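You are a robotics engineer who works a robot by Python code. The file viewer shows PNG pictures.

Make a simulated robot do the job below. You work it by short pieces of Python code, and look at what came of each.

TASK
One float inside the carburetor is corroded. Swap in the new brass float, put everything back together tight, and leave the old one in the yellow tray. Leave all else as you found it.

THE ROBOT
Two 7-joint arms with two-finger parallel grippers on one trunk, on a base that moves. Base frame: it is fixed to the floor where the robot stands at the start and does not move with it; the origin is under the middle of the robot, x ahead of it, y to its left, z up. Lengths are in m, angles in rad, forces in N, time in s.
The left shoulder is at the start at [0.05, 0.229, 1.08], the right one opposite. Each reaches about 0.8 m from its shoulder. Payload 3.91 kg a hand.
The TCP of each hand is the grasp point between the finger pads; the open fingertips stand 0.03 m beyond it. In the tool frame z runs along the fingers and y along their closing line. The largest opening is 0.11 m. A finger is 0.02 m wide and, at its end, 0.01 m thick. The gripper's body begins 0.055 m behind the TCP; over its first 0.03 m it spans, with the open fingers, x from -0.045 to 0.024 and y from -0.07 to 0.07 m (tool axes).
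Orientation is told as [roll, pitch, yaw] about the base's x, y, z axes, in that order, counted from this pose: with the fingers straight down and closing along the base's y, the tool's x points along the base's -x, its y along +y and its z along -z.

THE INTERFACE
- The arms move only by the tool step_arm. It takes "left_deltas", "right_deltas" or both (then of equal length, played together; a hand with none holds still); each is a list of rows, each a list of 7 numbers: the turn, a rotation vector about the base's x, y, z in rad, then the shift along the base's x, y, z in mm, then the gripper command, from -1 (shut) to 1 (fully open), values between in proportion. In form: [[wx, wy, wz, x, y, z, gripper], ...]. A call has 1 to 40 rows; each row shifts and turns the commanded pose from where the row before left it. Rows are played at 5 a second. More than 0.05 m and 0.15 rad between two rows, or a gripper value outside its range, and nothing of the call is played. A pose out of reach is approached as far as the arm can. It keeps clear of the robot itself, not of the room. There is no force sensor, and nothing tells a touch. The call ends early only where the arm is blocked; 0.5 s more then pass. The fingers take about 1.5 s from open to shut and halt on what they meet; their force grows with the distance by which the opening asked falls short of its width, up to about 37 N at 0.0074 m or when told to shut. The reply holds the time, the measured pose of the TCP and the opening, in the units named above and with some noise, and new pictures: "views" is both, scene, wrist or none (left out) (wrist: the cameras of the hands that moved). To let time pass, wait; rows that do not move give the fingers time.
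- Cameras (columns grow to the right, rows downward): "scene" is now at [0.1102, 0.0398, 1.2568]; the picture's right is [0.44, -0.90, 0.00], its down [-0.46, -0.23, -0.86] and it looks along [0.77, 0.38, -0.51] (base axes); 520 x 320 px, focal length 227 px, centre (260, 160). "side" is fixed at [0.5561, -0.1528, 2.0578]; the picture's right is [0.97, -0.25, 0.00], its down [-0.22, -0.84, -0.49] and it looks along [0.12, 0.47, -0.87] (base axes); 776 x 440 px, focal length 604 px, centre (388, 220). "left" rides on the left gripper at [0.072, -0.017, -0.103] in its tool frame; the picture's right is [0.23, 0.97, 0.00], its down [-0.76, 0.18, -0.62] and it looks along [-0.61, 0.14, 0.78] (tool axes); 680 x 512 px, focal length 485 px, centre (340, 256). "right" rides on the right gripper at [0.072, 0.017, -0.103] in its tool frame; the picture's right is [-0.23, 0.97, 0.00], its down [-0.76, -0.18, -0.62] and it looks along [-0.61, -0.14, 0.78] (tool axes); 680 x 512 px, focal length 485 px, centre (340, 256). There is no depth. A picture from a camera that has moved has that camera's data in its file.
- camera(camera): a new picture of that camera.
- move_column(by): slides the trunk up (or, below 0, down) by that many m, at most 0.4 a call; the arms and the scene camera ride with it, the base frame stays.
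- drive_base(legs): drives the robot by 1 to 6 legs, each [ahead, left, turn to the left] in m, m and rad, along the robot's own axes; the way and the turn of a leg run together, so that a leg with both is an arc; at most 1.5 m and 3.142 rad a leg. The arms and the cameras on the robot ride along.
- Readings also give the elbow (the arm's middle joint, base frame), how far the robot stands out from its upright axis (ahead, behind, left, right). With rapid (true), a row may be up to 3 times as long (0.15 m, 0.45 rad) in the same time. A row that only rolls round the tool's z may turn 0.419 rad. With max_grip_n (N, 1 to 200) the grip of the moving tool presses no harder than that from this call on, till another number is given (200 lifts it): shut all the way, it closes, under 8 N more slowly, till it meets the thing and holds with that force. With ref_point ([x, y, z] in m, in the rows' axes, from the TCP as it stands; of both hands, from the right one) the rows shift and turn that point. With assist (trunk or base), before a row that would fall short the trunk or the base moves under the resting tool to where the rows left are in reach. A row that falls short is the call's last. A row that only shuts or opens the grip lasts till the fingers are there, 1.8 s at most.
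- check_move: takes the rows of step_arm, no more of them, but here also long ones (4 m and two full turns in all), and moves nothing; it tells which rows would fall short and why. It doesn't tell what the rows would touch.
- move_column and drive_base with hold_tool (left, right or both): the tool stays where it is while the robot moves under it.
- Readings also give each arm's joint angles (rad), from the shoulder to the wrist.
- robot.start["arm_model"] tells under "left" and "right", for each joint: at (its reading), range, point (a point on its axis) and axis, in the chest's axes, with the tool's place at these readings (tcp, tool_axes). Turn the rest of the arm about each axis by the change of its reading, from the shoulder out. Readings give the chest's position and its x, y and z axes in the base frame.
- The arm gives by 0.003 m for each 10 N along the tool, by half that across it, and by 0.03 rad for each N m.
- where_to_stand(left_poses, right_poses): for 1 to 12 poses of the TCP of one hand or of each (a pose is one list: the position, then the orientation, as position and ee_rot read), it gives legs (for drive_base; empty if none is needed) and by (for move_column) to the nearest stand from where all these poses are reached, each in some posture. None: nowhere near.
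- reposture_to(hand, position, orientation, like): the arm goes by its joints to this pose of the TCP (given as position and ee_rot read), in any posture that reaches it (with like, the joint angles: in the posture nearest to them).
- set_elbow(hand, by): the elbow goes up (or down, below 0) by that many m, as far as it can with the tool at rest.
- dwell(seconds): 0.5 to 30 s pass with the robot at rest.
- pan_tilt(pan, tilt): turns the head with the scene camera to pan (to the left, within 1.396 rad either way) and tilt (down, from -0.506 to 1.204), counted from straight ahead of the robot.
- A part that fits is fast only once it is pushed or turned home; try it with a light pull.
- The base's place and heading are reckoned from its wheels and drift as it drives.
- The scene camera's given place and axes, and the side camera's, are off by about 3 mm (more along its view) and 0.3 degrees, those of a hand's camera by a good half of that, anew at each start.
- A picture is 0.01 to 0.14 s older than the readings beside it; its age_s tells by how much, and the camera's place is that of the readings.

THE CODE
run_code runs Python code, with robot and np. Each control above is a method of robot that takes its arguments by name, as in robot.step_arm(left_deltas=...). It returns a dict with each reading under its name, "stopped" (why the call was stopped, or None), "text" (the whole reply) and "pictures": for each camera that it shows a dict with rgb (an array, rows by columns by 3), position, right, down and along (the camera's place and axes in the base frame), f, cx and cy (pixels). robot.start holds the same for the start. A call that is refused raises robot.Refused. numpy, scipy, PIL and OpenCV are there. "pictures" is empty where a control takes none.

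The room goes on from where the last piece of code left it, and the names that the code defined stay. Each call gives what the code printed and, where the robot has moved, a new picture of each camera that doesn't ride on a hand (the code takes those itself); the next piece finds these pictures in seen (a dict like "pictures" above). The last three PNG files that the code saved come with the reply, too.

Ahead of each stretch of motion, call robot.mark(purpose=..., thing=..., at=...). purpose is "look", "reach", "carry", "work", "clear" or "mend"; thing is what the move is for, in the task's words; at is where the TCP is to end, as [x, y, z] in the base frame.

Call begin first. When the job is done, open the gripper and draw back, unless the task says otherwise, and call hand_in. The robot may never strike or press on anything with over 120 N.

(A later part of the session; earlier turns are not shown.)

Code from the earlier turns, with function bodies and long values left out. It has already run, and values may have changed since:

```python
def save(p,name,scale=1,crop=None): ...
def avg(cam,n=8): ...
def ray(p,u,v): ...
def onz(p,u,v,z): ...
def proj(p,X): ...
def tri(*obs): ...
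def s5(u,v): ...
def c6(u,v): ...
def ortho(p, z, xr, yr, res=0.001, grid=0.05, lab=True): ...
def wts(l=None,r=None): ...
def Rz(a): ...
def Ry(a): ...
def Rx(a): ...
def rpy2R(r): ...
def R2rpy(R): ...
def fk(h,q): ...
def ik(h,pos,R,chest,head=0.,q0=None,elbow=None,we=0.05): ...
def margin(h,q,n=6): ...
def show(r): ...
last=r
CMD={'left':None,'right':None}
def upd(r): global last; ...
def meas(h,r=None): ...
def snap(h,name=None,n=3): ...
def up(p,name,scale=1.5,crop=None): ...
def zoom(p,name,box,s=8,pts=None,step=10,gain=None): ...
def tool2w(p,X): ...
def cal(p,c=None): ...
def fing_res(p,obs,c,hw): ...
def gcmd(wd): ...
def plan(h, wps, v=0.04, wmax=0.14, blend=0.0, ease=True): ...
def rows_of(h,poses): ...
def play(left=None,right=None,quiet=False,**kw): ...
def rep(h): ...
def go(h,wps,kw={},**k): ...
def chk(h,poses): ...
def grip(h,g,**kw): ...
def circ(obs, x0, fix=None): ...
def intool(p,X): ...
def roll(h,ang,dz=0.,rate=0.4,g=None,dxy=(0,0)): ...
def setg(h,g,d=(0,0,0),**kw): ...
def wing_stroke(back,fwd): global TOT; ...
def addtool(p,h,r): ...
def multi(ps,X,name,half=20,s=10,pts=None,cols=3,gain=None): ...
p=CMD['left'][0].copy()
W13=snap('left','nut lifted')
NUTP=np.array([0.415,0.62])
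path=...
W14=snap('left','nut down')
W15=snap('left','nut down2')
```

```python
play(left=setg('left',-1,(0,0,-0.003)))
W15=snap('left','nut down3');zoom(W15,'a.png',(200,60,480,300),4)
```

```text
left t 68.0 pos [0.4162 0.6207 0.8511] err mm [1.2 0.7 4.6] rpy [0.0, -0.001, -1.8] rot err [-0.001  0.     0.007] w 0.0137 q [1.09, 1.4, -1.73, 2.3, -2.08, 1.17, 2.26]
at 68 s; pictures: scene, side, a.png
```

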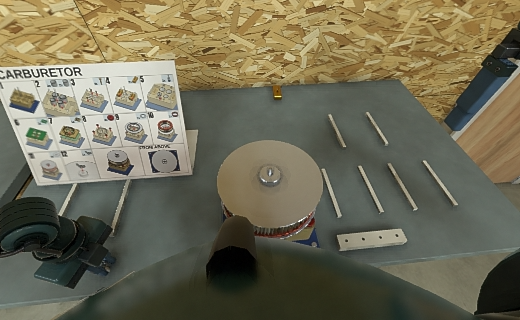

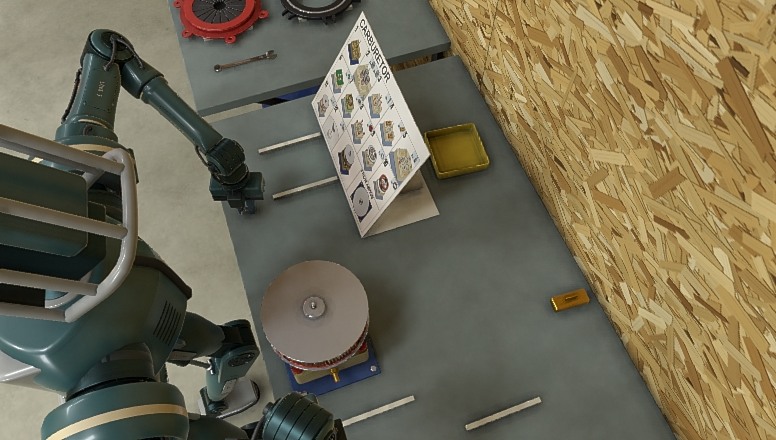

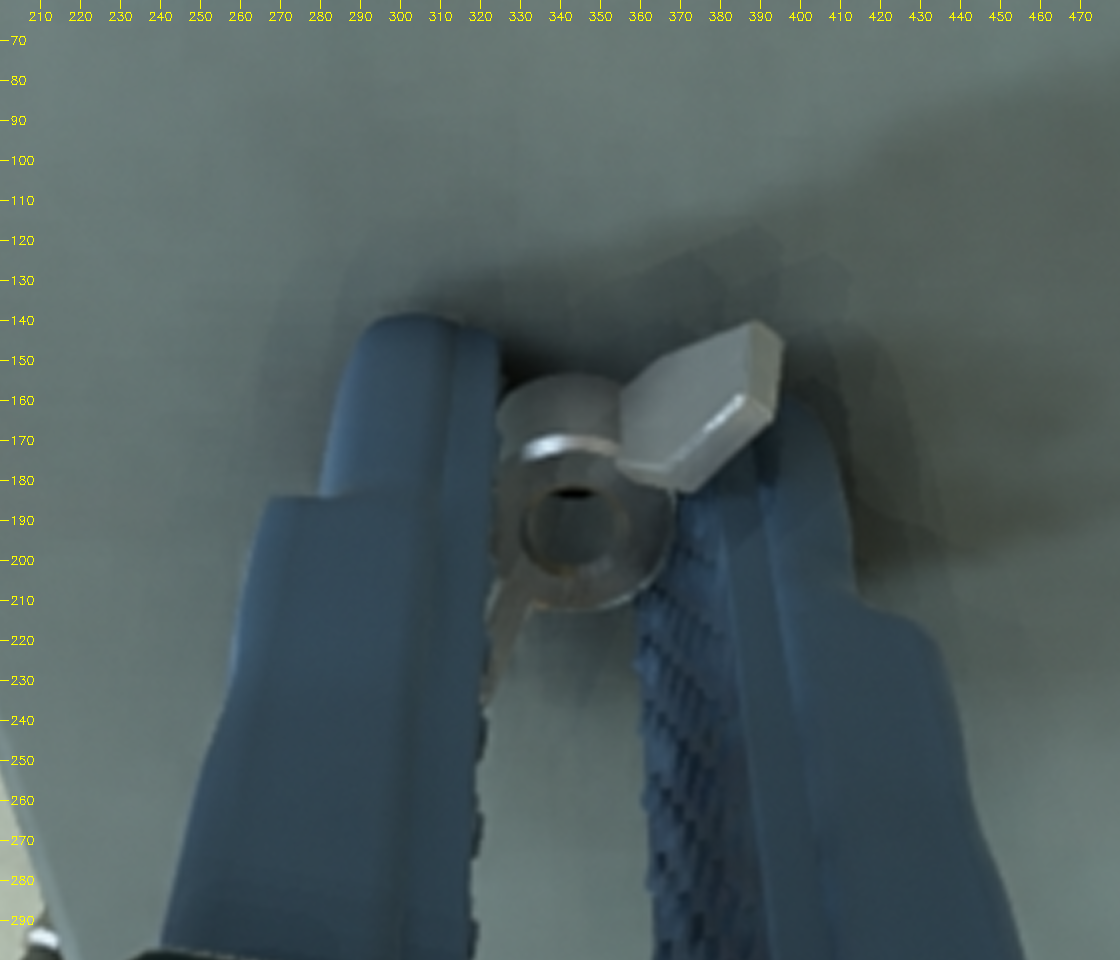

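```python
SAVE={}
robot.mark(purpose='clear',thing='wing nut',at=[0.415,0.62,0.9])
play(left=[[np.array([*NUTP,0.8505]),CMD['left'][1],-1],[np.array([*NUTP,0.8505]),CMD['left'][1],gcmd(0.045)]])
W16=snap('left','nut released');zoom(W16,'a.png',(200,60,480,300),4)
SAVE['wing']=dict(p=np.array([*NUTP,0.8505]),R=CMD['left'][1].copy(),pic=W16)
robot.mark(purpose='reach',thing='air cleaner lid',at=[0.525,0.268,1.028])
path=plan('left',[((*NUTP,0.89),None,None,0.025),((0.425,0.59,1.03),4.4),((0.50,0.34,1.085),4.25,gcmd(0.06)),((0.5252,0.2683,1.072),4.2),((0.5252,0.2683,1.0285),4.2,None,0.018)],v=0.045,blend=0.7)
play(left=path)
W17=snap('left','lid open');zoom(W17,'b.png',(200,60,480,300),4)
```

```text
left t 68.9 pos [0.4163 0.6206 0.8511] err mm [1.3 0.6 0.6] rpy [0.0, -0.001, -1.8] rot err [-0.001  0.     0.007] w 0.0451 q [1.09, 1.4, -1.73, 2.3, -2.08, 1.17, 2.26]
left t 72.6 pos [0.5254 0.2711 1.0291] err mm [0.2 2.8 0.6] rpy [-0.002, 0.001, -2.084] rot err [ 0.002  0.001 -0.001] w 0.0597 q [1.61, 0.14, -1.56, 1.8, -1.52, 1.58, 2.63]
at 73 s; pictures: scene, side, a.png, b.png
```

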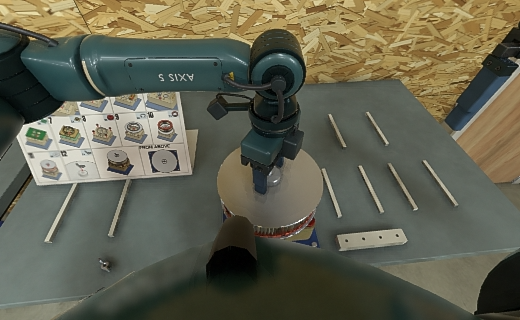

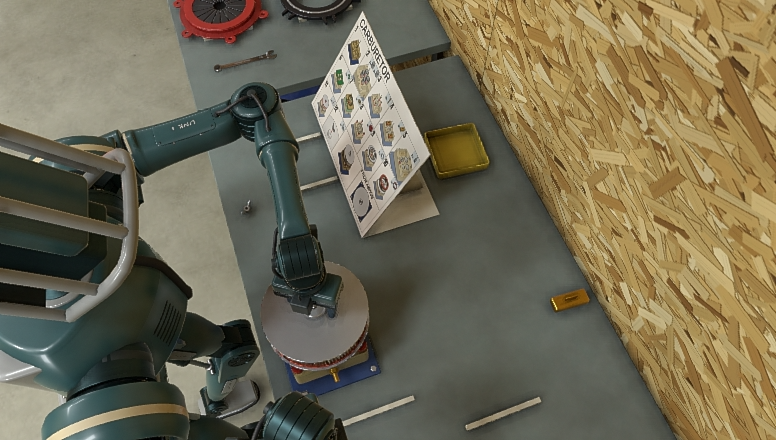

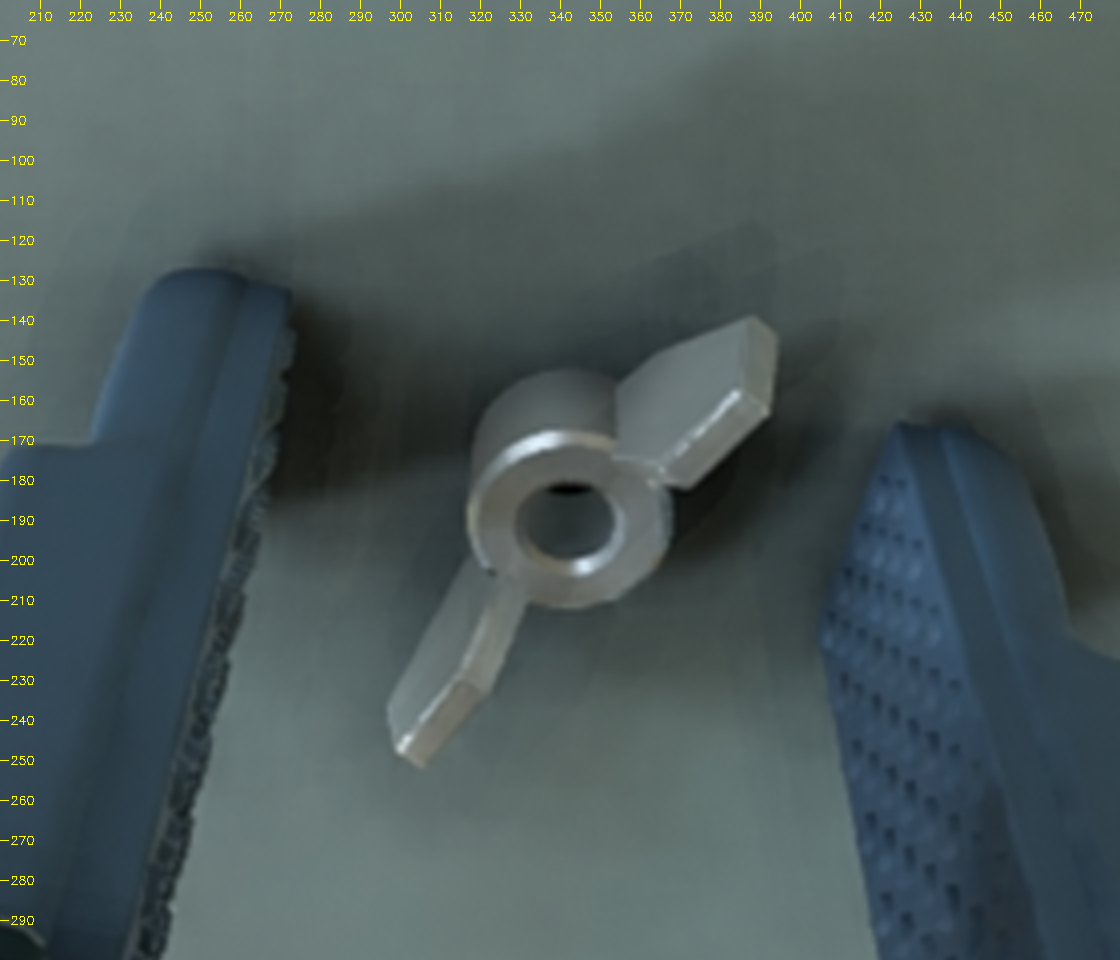

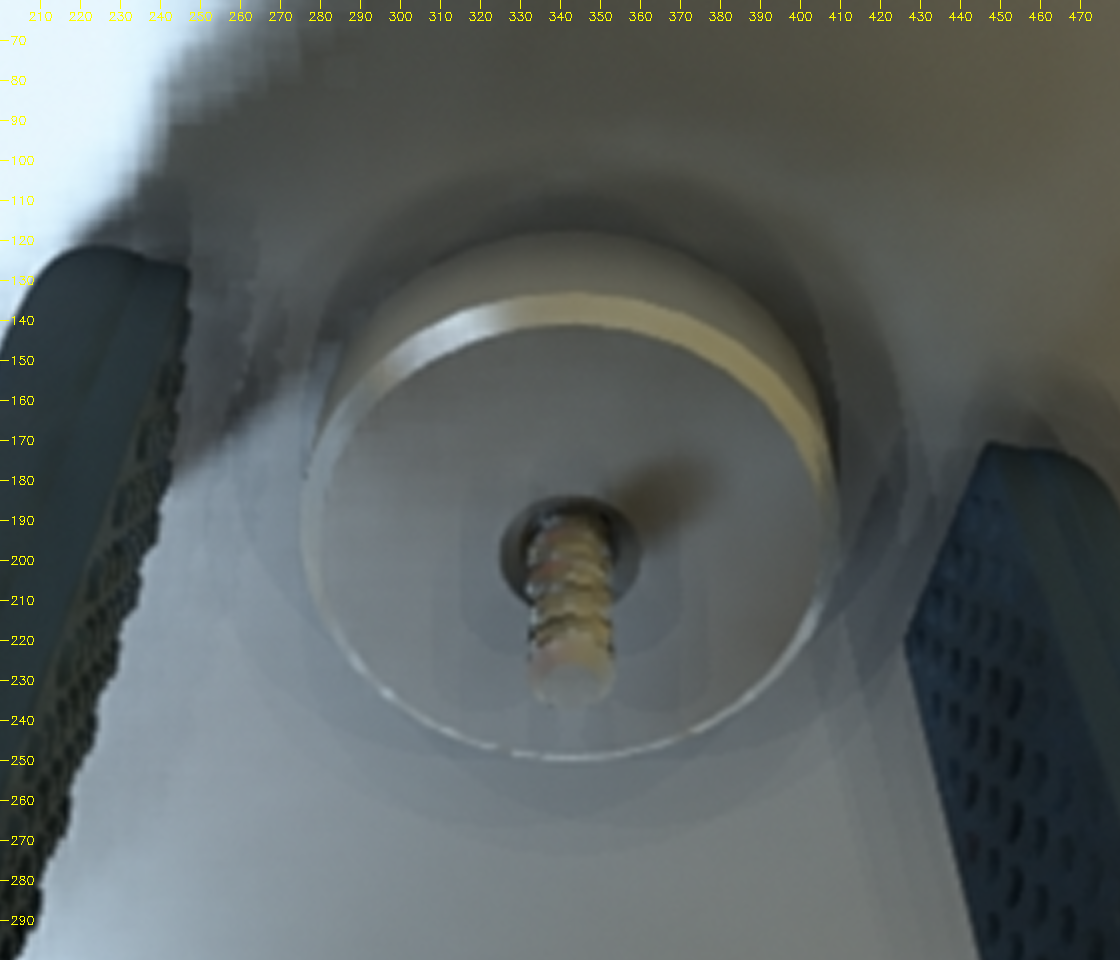

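```python
w=cal(W17);c,e=circ([(w,[(343,141),(281.5,190),(404.5,197),(343,248.5),(297,232),(385,237)])],(0.525,0.268,1.008,0.0182),fix=[3]);print(c,e,intool(W17,c[:3]))
play(left=setg('left',gcmd(0.055),(0,-0.0022,0)),quiet=True)
grip('left',-1)
W18=snap('left','lid gripped')
SAVE['lid_on']=dict(p=CMD['left'][0].copy(),R=CMD['left'][1].copy(),m=meas('left'),pic=W18)
robot.mark(purpose='carry',thing='air cleaner lid',at=[0.52,0.73,0.865])
p=CMD['left'][0]
go('left',[(p+[0,0,0.055],None,None,0.012)])
W19=snap('left','lid lifted');zoom(W18,'a.png',(200,60,480,300),4);zoom(W19,'b.png',(200,60,480,300),4)
```

```text
[0.5248 0.2677 1.0097 0.0182] 0.293 [-0.0032  0.0012  0.0194]
left t 74.5 pos [0.5261 0.2675 1.0295] err mm [0.9 1.4 1. ] rpy [-0.002, 0.001, -2.083] rot err [0.002 0.001 0.   ] w 0.0389 q [1.61, 0.13, -1.56, 1.79, -1.52, 1.58, 2.64]
left t 76.2 pos [0.5274 0.2674 1.0836] err mm [2.2 1.3 0.1] rpy [-0.002, 0.001, -2.083] rot err [0.002 0.001 0.   ] w 0.0389 q [1.7, 0.12, -1.47, 1.76, -1.42, 1.66, 2.62]
at 76 s; pictures: scene, side, a.png, b.png
```

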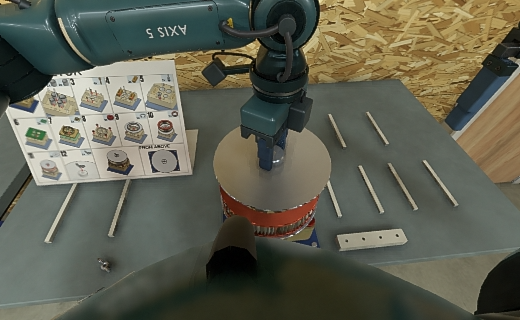

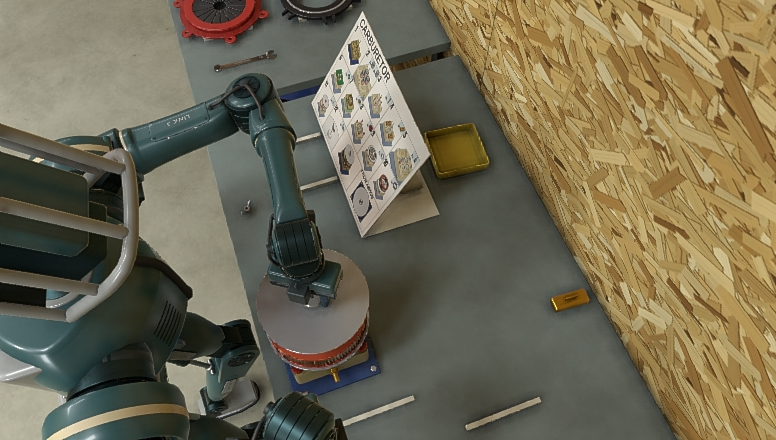

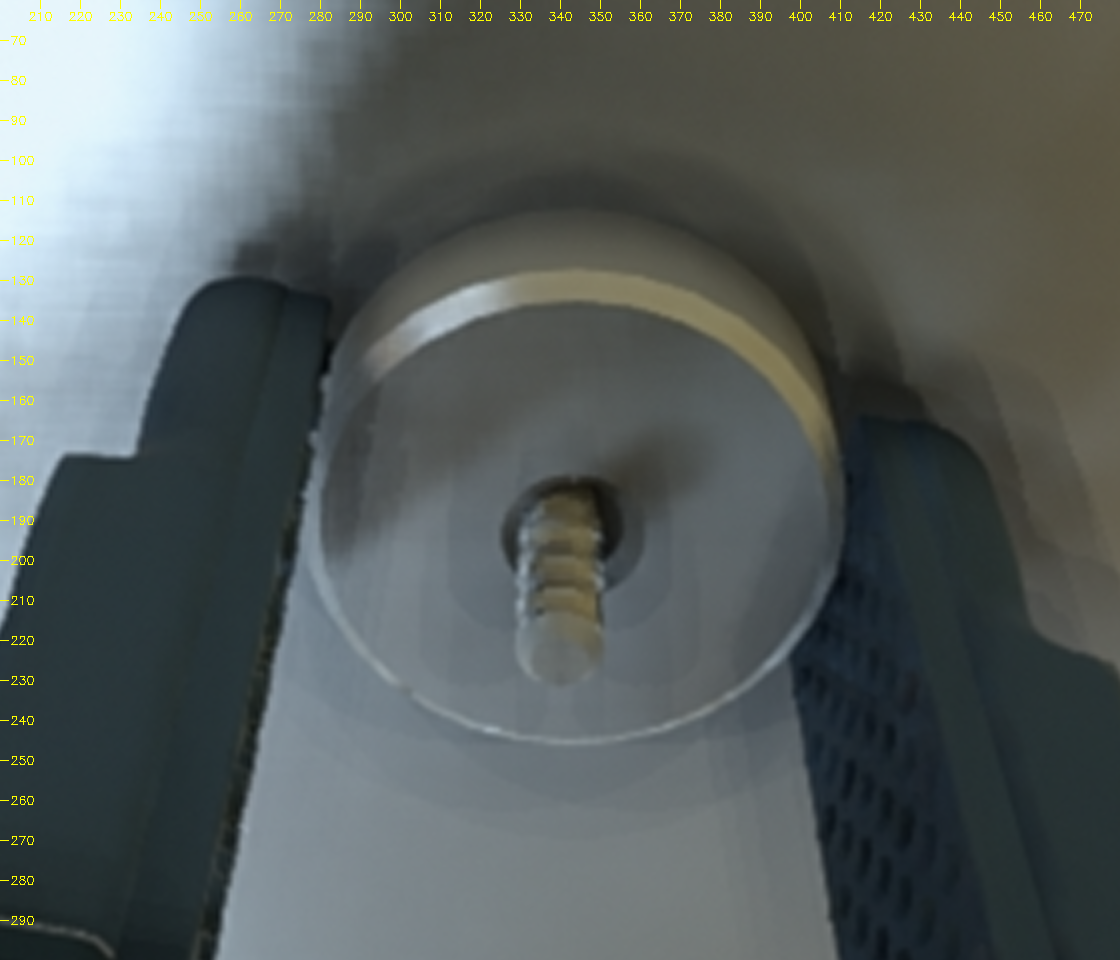

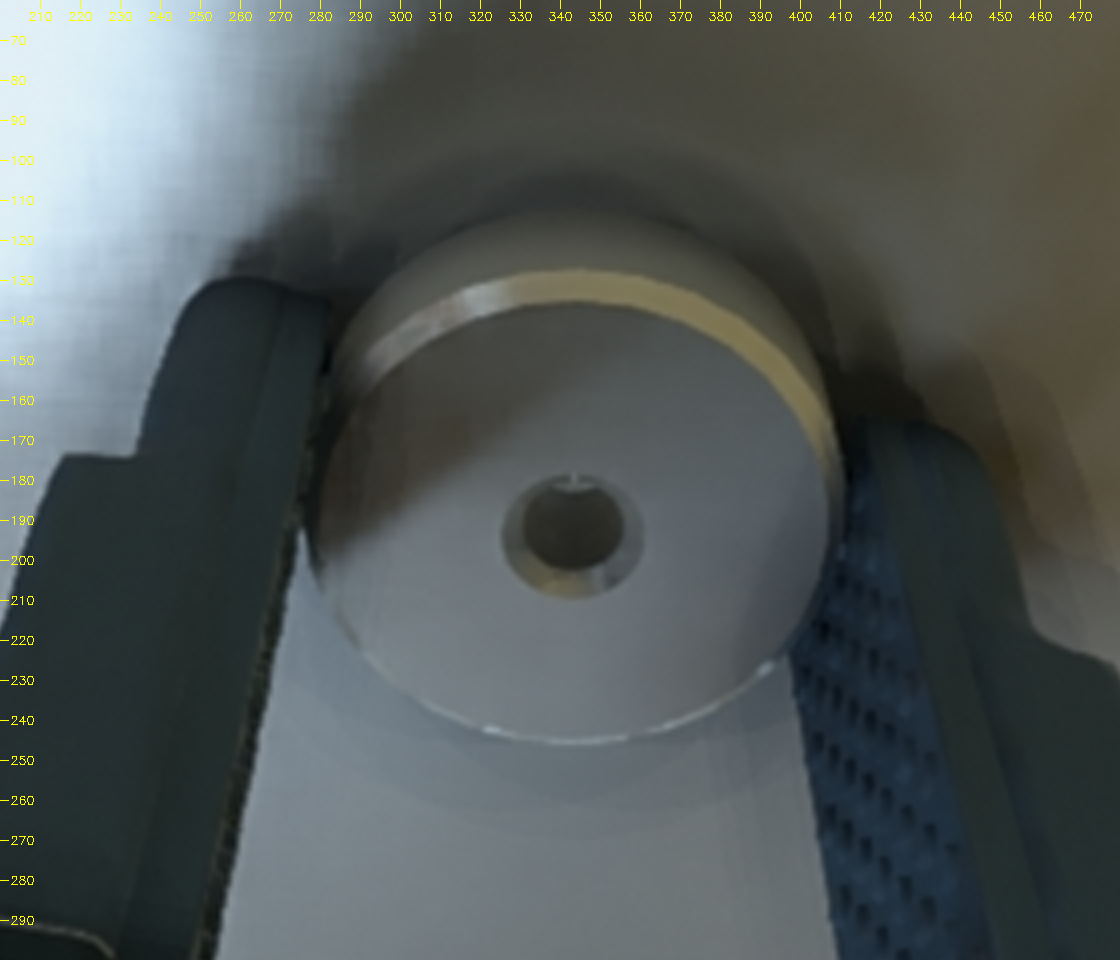

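```python
LIDP=np.array([0.527,0.712])
robot.mark(purpose='carry',thing='air cleaner lid',at=[0.527,0.712,0.866])
path=plan('left',[((0.525,0.33,1.09),None),((0.525,0.53,1.07),None),((0.525,0.70,0.97),None),((*LIDP,0.89),None),((*LIDP,0.866),None,None,0.007)],v=0.04,blend=0.8)
print(chk('left',path))
play(left=path)
W20=snap('left','lid down');zoom(W20,'a.png',(200,60,480,300),3)
```

```text
every row is in reach
left t 80.3 pos [0.5288 0.7126 0.8656] err mm [ 1.8  0.6 -0.4] rpy [-0.002, 0.001, -2.083] rot err [0.002 0.001 0.   ] w 0.0389 q [1.21, 1.3, -1.62, 1.81, -1.77, 1.21, 1.53]
at 80 s; pictures: scene, side, a.png
```

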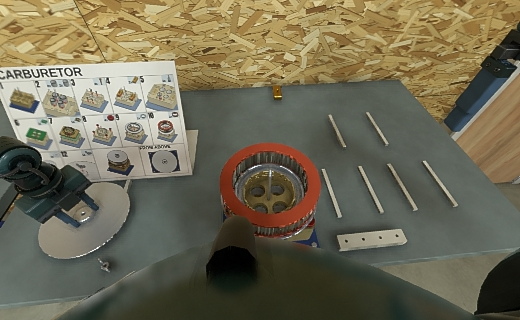

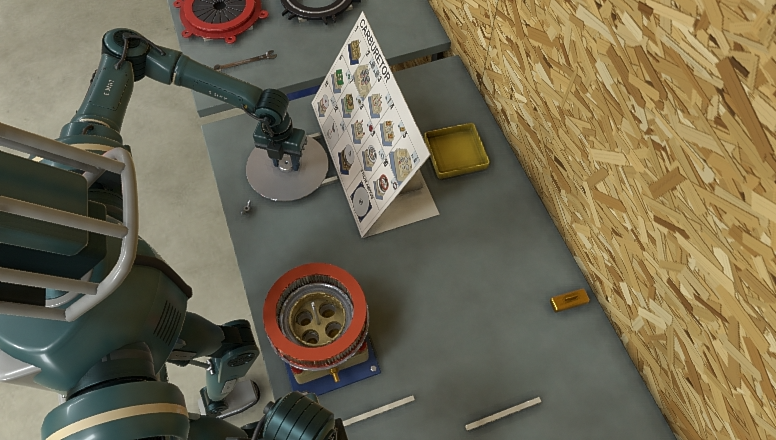

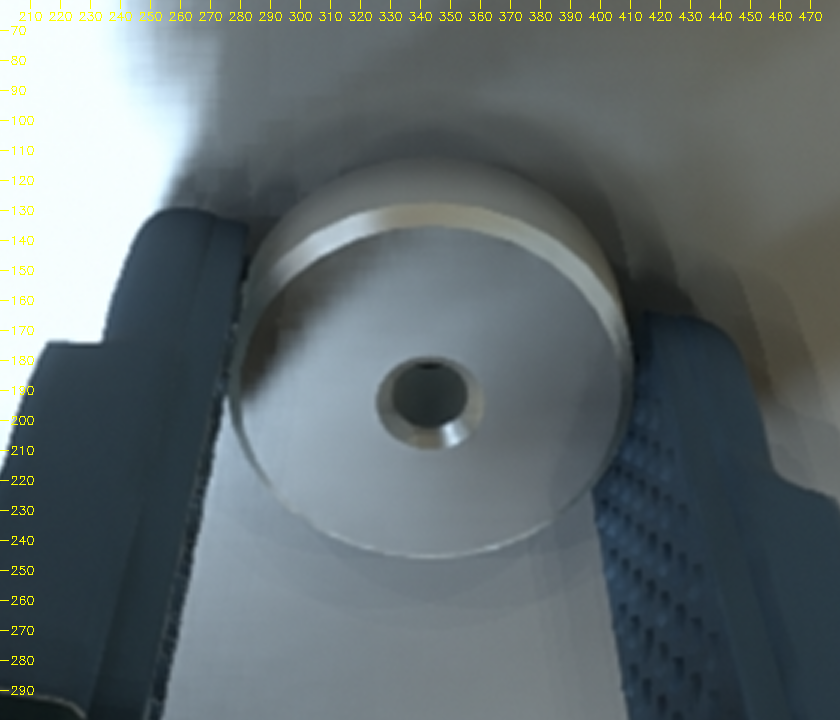

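```python
def touch(h,step=0.003,maxn=4,thr=0.0012):
    for i in range(maxn):
        z0=last[h+'_position'][2]
        play(**{h:setg(h,CMD[h][2],(0,0,-step))},quiet=True)
        dz=z0-last[h+'_position'][2]
        print('  down',round(dz*1000,1),'z',last[h+'_position'][2],'err',round((last[h+'_position'][2]-CMD[h][0][2])*1000,1))
        if dz<step-thr: return True
    return False
print(touch('left'));rep('left')
S1=avg('side',6);C2=avg('scene',6)
zoom(S1,'a.png',(250,250,390,400),7);zoom(C2,'b.png',(205,130,335,260),8)
```

```text
down 0.0 z 0.8656 err 2.6
True
left t 80.6 pos [0.5289 0.7126 0.8656] err mm [1.9 0.6 2.6] rpy [-0.003, 0.003, -2.081] rot err [0.004 0.001 0.002] w 0.0389 q [1.21, 1.3, -1.62, 1.81, -1.77, 1.21, 1.53]
at 81 s; pictures: scene, side, a.png, b.png
```

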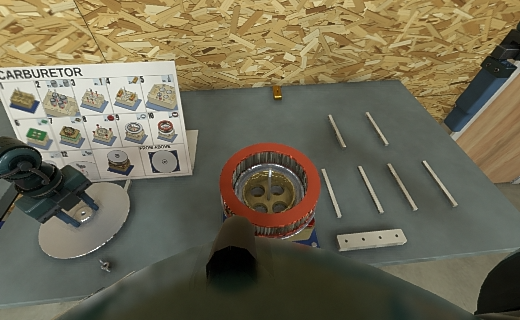

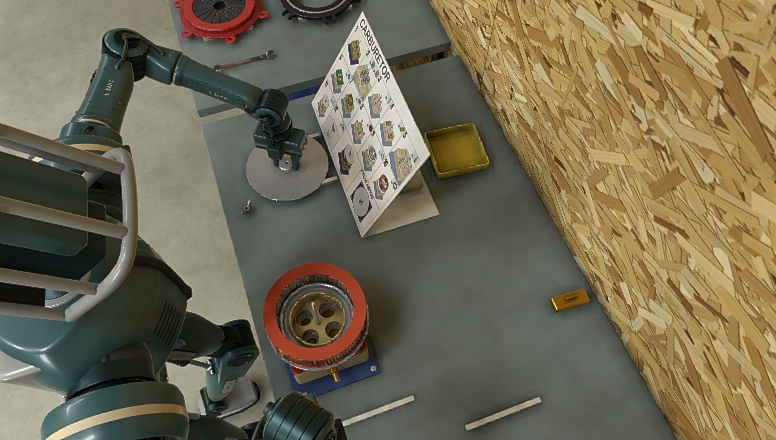

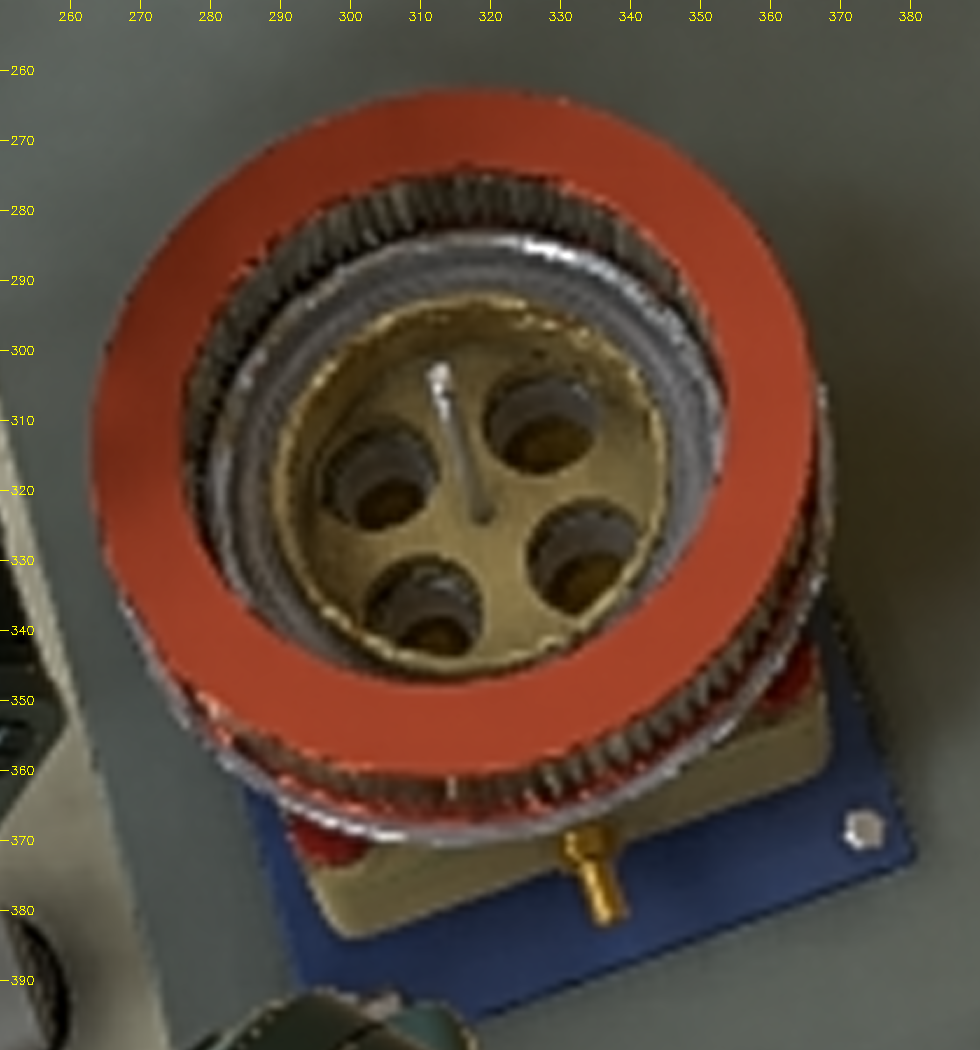

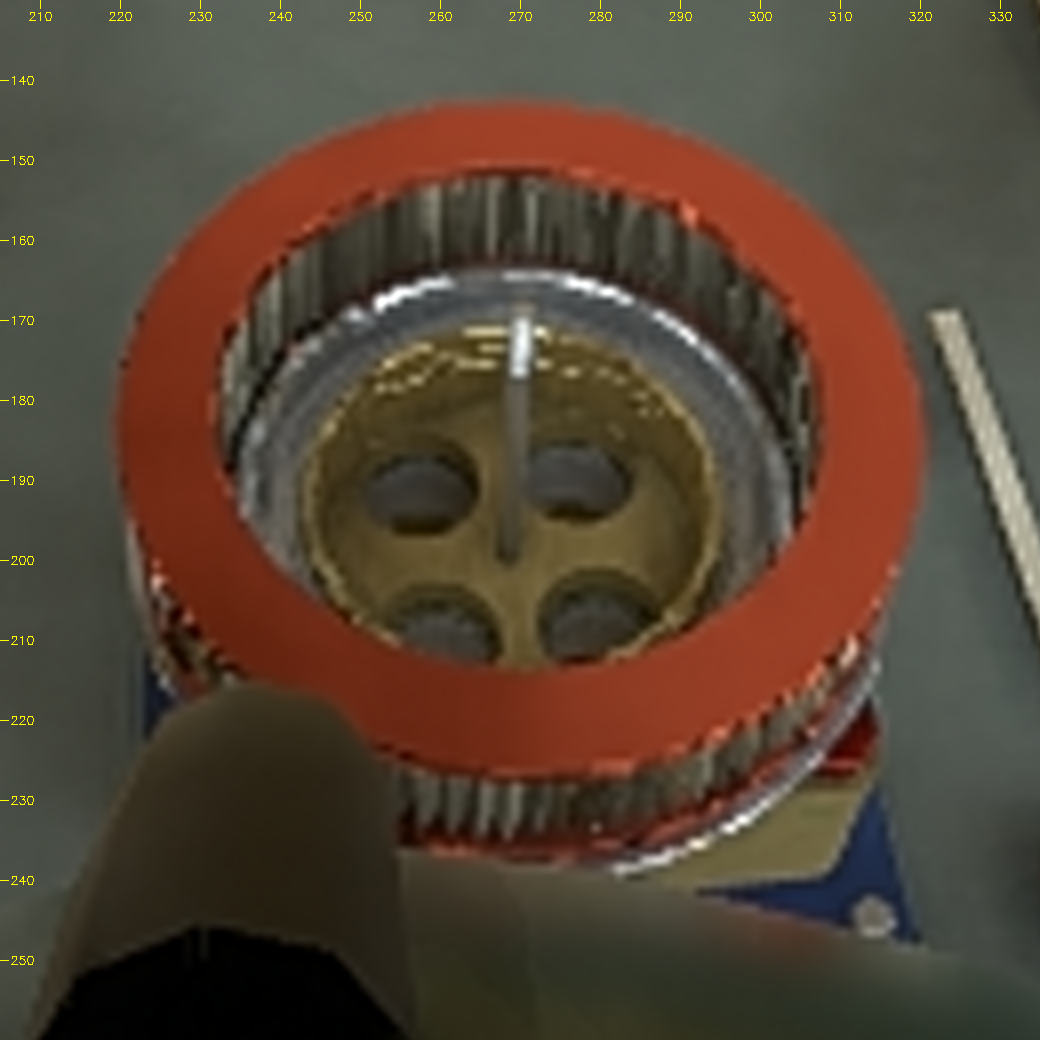

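```python
print('outer',circ([(S1,[(263,313),(317,262.5),(366.3,308),(313,360.8),(278,276.5),(352,277)]),(C2,[(219.5,182),(269,142.5),(320.8,183),(272,227),(230,157),(308,156.5)])],(0.526,0.268,0.993,0.095)))
print('inner',circ([(S1,[(276,313),(317,274.5),(353.5,311),(313,347.8)]),(C2,[(231.5,182),(269,151.3),(308,181),(271,214)])],(0.526,0.268,0.993,0.07)))
print('collar',circ([(S1,[(289,318),(318,291.8),(345.8,316),(316,346)]),(C2,[(242.5,192),(269,170),(295.3,191)])],(0.526,0.268,0.95,0.053)))
print('lip',circ([(S1,[(280,318),(318,283)]),(C2,[(234.5,190),(269,163.5),(304,192)])],(0.526,0.268,0.955,0.068)))
print('stud foot',tri((S1,319,324),(C2,268.6,199.5)))
```

```text
outer (array([0.525 , 0.2679, 0.9956, 0.0964]), 1.683)
inner (array([0.5259, 0.2689, 0.9916, 0.0722]), 1.165)
collar (array([0.5264, 0.2683, 0.9506, 0.0545]), 0.766)
lip (array([0.5259, 0.2674, 0.951 , 0.0716]), 1.432)
stud foot (array([0.5258, 0.2684, 0.9161]), [0.0013, 0.0013])
at 81 s; pictures: none, as the robot has not moved
```

```python
AX=np.array([0.5254,0.2682])
robot.mark(purpose='clear',thing='air cleaner lid',at=[0.527,0.712,0.92])
R=CMD['left'][1]
play(left=[[np.array([*LIDP,0.8655]),R,-1],[np.array([*LIDP,0.8655]),R,gcmd(0.06)]])
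W21=snap('left','lid released');SAVE['lid']=dict(p=np.array([*LIDP,0.8655]),R=R.copy(),pic=W21,m=meas('left'))
yf=4.2;cl=np.array([-np.sin(yf),np.cos(yf)]);FG=AX-0.083*cl;print(FG)
robot.mark(purpose='reach',thing='air filter',at=[*FG,0.998])
path=plan('left',[((*LIDP,0.90),None,None,0.025),((0.51,0.62,1.02),None),((0.47,0.38,1.07),None,gcmd(0.046)),((*FG,1.045),None)],v=0.045,blend=0.8)
play(left=path)
W22=snap('left','filter above');save(W22,'a.png',2)
```

```text
left t 81.3 pos [0.5287 0.7126 0.8649] err mm [ 1.7  0.6 -0.6] rpy [-0.003, 0.005, -2.081] rot err [0.006 0.    0.002] w 0.0597 q [1.21, 1.3, -1.62, 1.82, -1.78, 1.21, 1.53]
[0.4531 0.3089]
left t 84.5 pos [0.4517 0.307  1.0454] err mm [-1.4 -1.9  0.4] rpy [-0.005, 0.005, -2.081] rot err [0.007 0.002 0.002] w 0.0462 q [1.62, 0.24, -1.5, 2.12, -1.48, 1.62, 2.86]
at 84 s; pictures: scene, side, a.png
```

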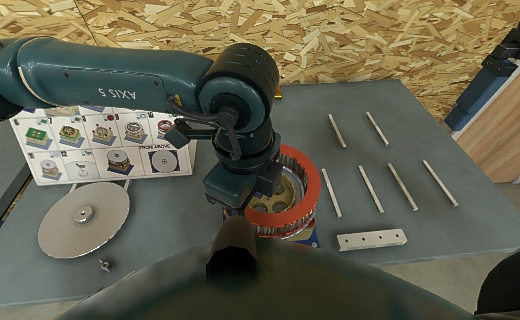

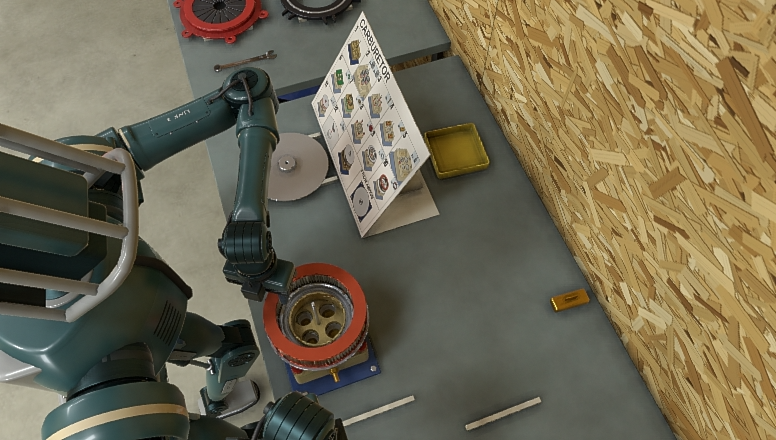

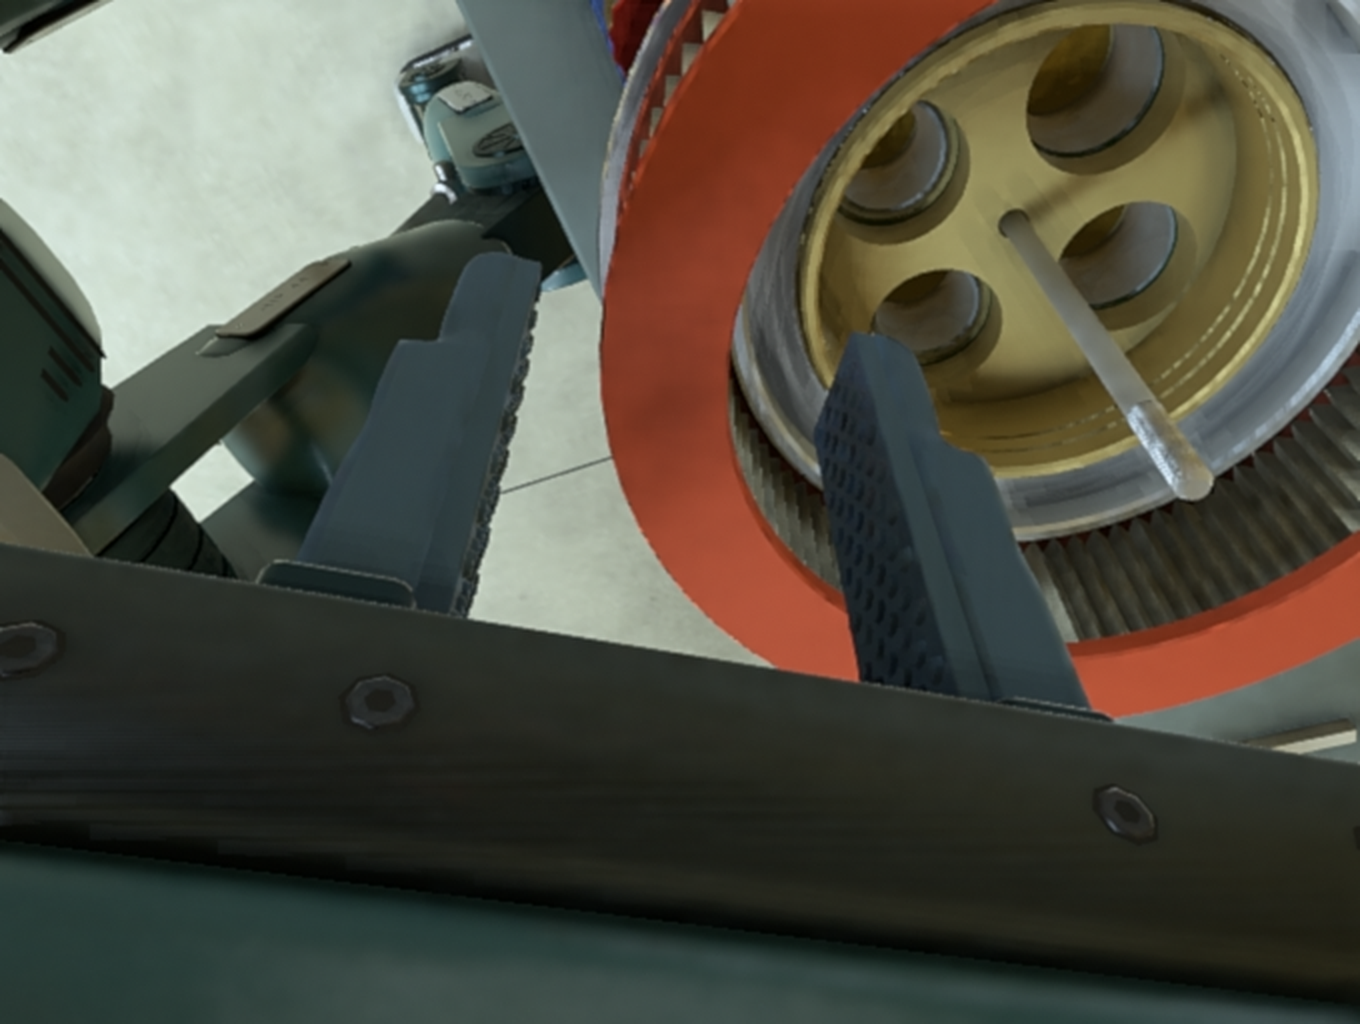

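```python
go('left',[((FG[0]+0.0005,FG[1]+0.001,0.998),None,None,0.02)])
grip('left',-1,max_grip_n=25)
W23=snap('left','filter gripped')
SAVE['filter_on']=dict(p=CMD['left'][0].copy(),R=CMD['left'][1].copy(),m=meas('left'),pic=W23)
robot.mark(purpose='carry',thing='air filter',at=[0.448,0.541,0.87])
p=CMD['left'][0].copy()
go('left',[(p+[0,0,0.015],None,None,0.008),(p+[0,0,0.10],None,None,0.025)])
W24=snap('left','filter lifted');save(W23,'a.png',1.5);save(W24,'b.png',1.5)
```

```text
left t 85.6 pos [0.453  0.3097 0.9962] err mm [-0.6 -0.2 -1.8] rpy [-0.003, 0.004, -2.083] rot err [0.005 0.001 0.   ] w 0.0462 q [1.54, 0.26, -1.6, 2.13, -1.61, 1.56, 2.85]
left t 87.0 pos [0.4528 0.3096 0.9962] err mm [-0.8 -0.3 -1.8] rpy [-0.003, 0.002, -2.084] rot err [ 0.003  0.002 -0.001] w 0.0241 q [1.54, 0.26, -1.6, 2.14, -1.61, 1.56, 2.85]
left t 88.8 pos [0.4548 0.3093 1.0963] err mm [ 1.2 -0.6 -1.7] rpy [-0.002, 0.0, -2.082] rot err [0.001 0.002 0.001] w 0.0237 q [1.71, 0.26, -1.39, 2.09, -1.35, 1.69, 2.84]
at 89 s; pictures: scene, side, a.png, b.png
```

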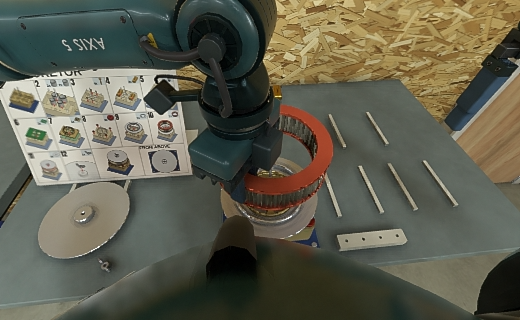

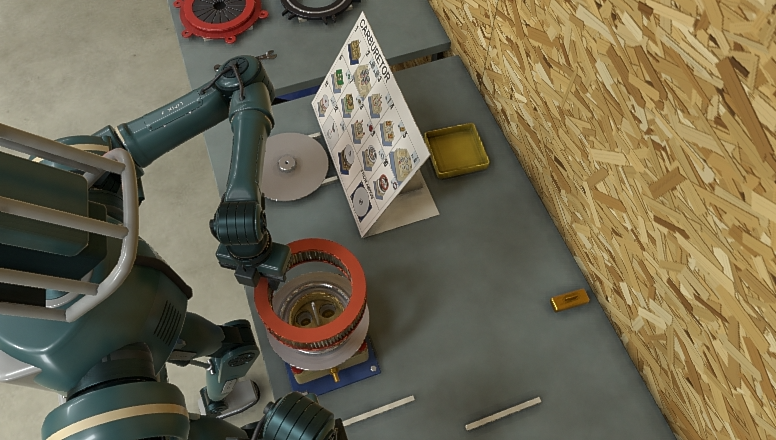

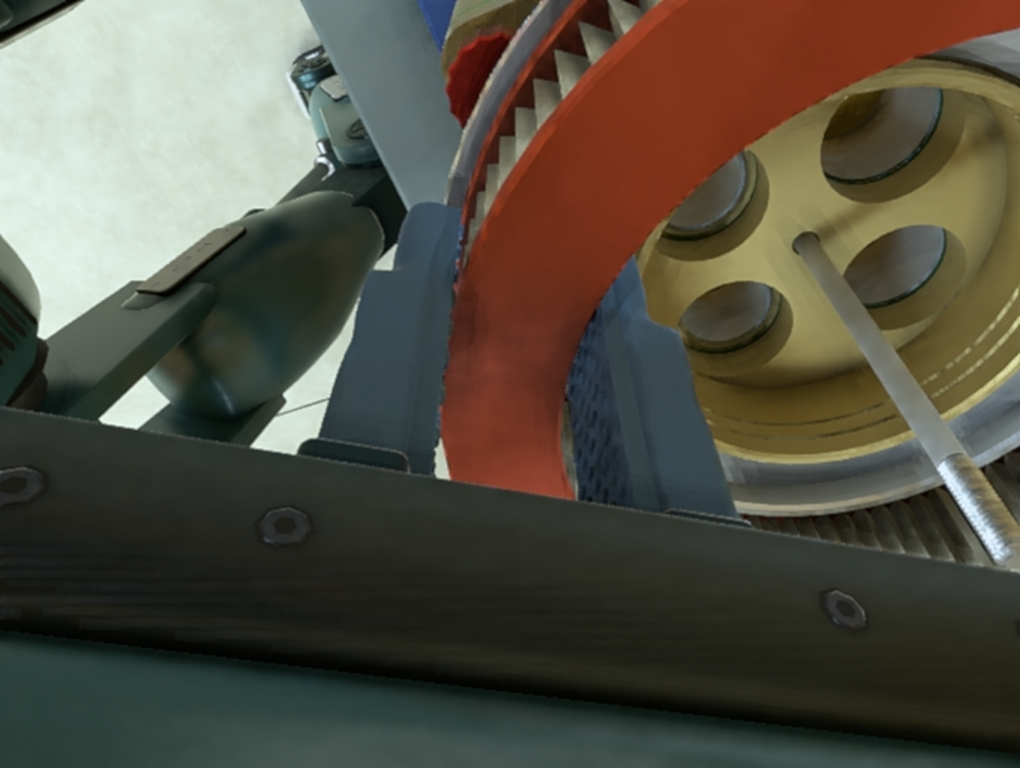

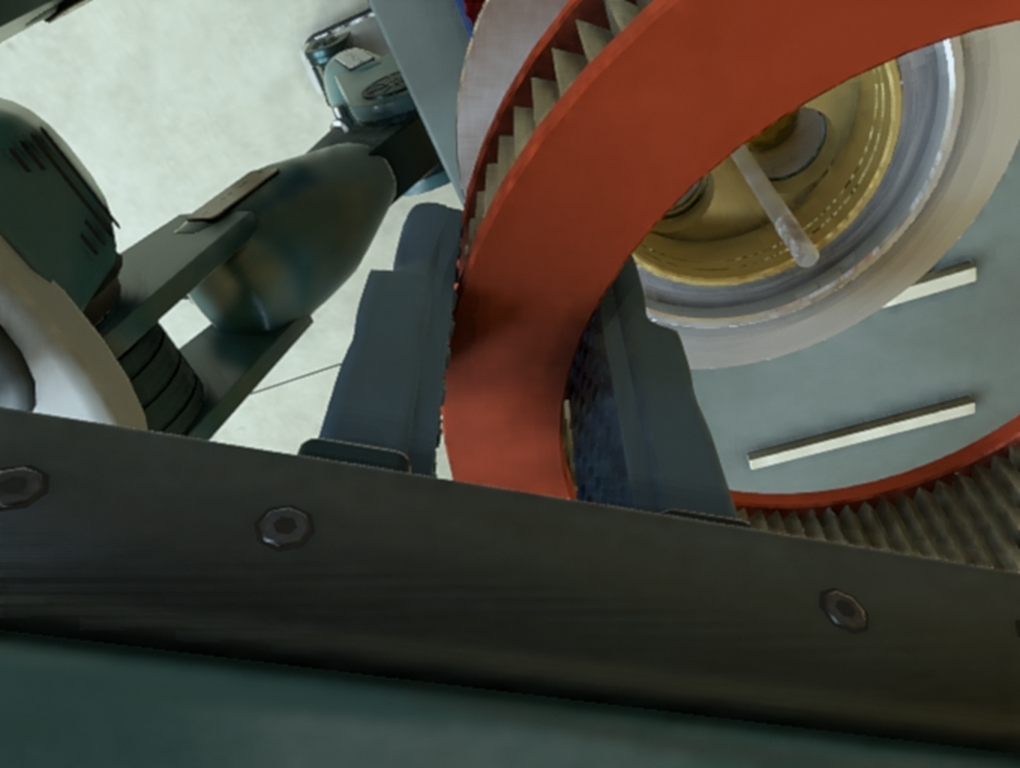

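```python
w=cal(W24)
zoom(W24,'a.png',(420,0,680,260),4)
print('base rim',circ([(w,[(306,100),(308,50),(318,8),(466,245),(500,243),(560,226),(610,195),(650,152),(678,100)]),(S1,[(369,318),(313,370.3),(350,360.5)]),(C2,[(300,232),(285,239)])],(0.5254,0.268,0.95,0.1)))
for z in (0.94,0.945,0.95,0.955):print(circ([(w,[(306,100),(308,50),(318,8),(466,245),(500,243),(560,226),(610,195),(650,152),(678,100)])],(0.5254,0.268,z,0.1),fix=[2]))
```

```text
base rim (array([0.5264, 0.2678, 0.9411, 0.1012]), 1.654)
(array([0.5276, 0.2681, 0.94  , 0.102 ]), 1.37)
(array([0.5266, 0.2703, 0.945 , 0.1   ]), 1.343)
(array([0.5255, 0.2725, 0.95  , 0.098 ]), 1.316)
(array([0.5245, 0.2747, 0.955 , 0.096 ]), 1.29)
at 89 s; pictures: a.png
```

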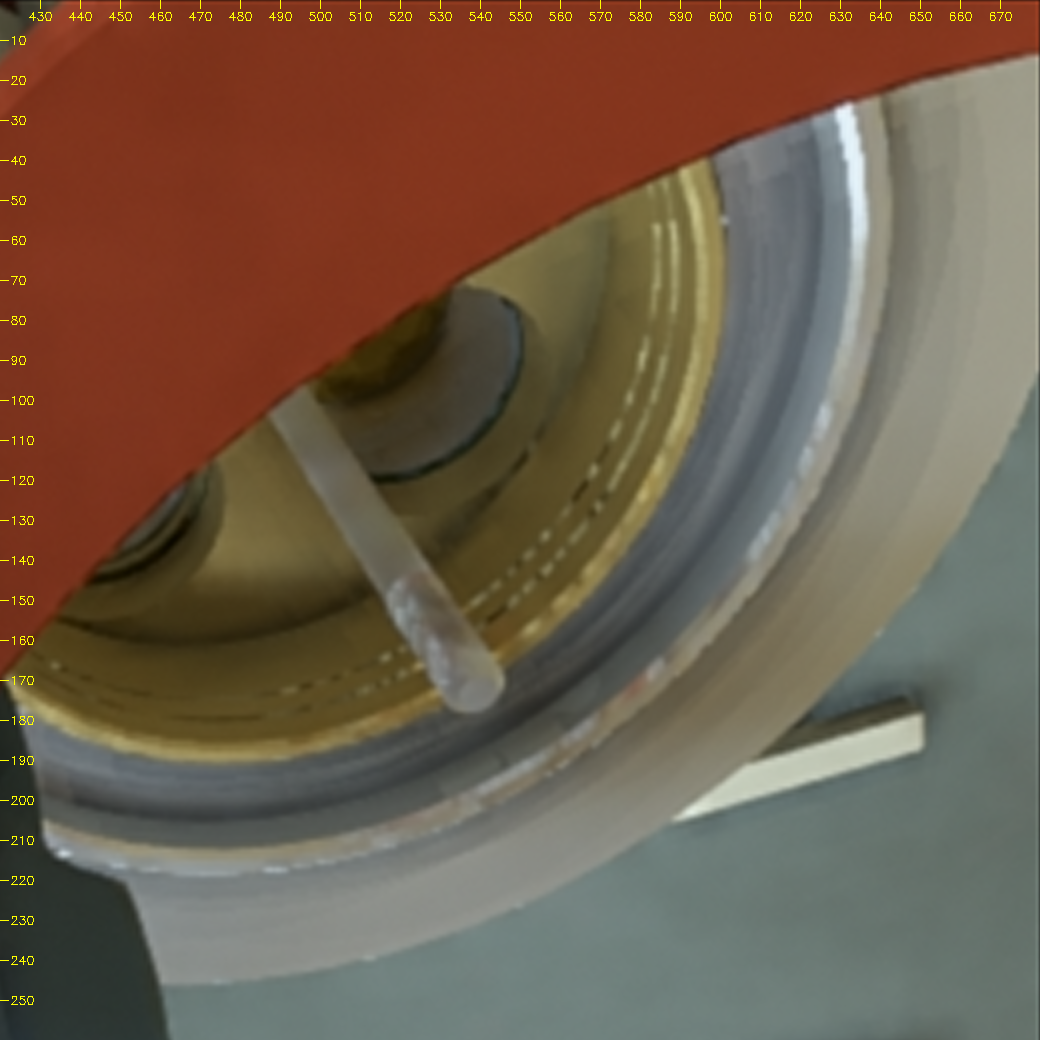

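```python
FP=np.array([0.448,0.5415])
robot.mark(purpose='carry',thing='air filter',at=[0.448,0.5415,0.873])
path=plan('left',[((0.45,0.46,1.095),None),((*FP,1.03),None),((*FP,0.895),None),((*FP,0.872),None,None,0.007)],v=0.04,blend=0.8)
play(left=path)
print(touch('left'));rep('left')
S2=avg('side',6);C3=avg('scene',6)
zoom(S2,'a.png',(250,250,390,400),7);zoom(C3,'b.png',(205,130,335,260),8)
```

```text
left t 92.2 pos [0.45   0.5424 0.8714] err mm [ 2.   0.9 -0.6] rpy [0.0, 0.0, -2.082] rot err [0.    0.    0.001] w 0.0237 q [1.18, 1.12, -1.67, 2.32, -2.01, 1.36, 2.22]
  down 0.0 z 0.8714 err 2.4
True
left t 92.6 pos [0.45   0.5424 0.8714] err mm [2.  0.9 2.4] rpy [0.0, 0.0, -2.082] rot err [0.    0.    0.001] w 0.0237 q [1.18, 1.12, -1.67, 2.31, -2.01, 1.36, 2.22]
at 93 s; pictures: scene, side, a.png, b.png
```

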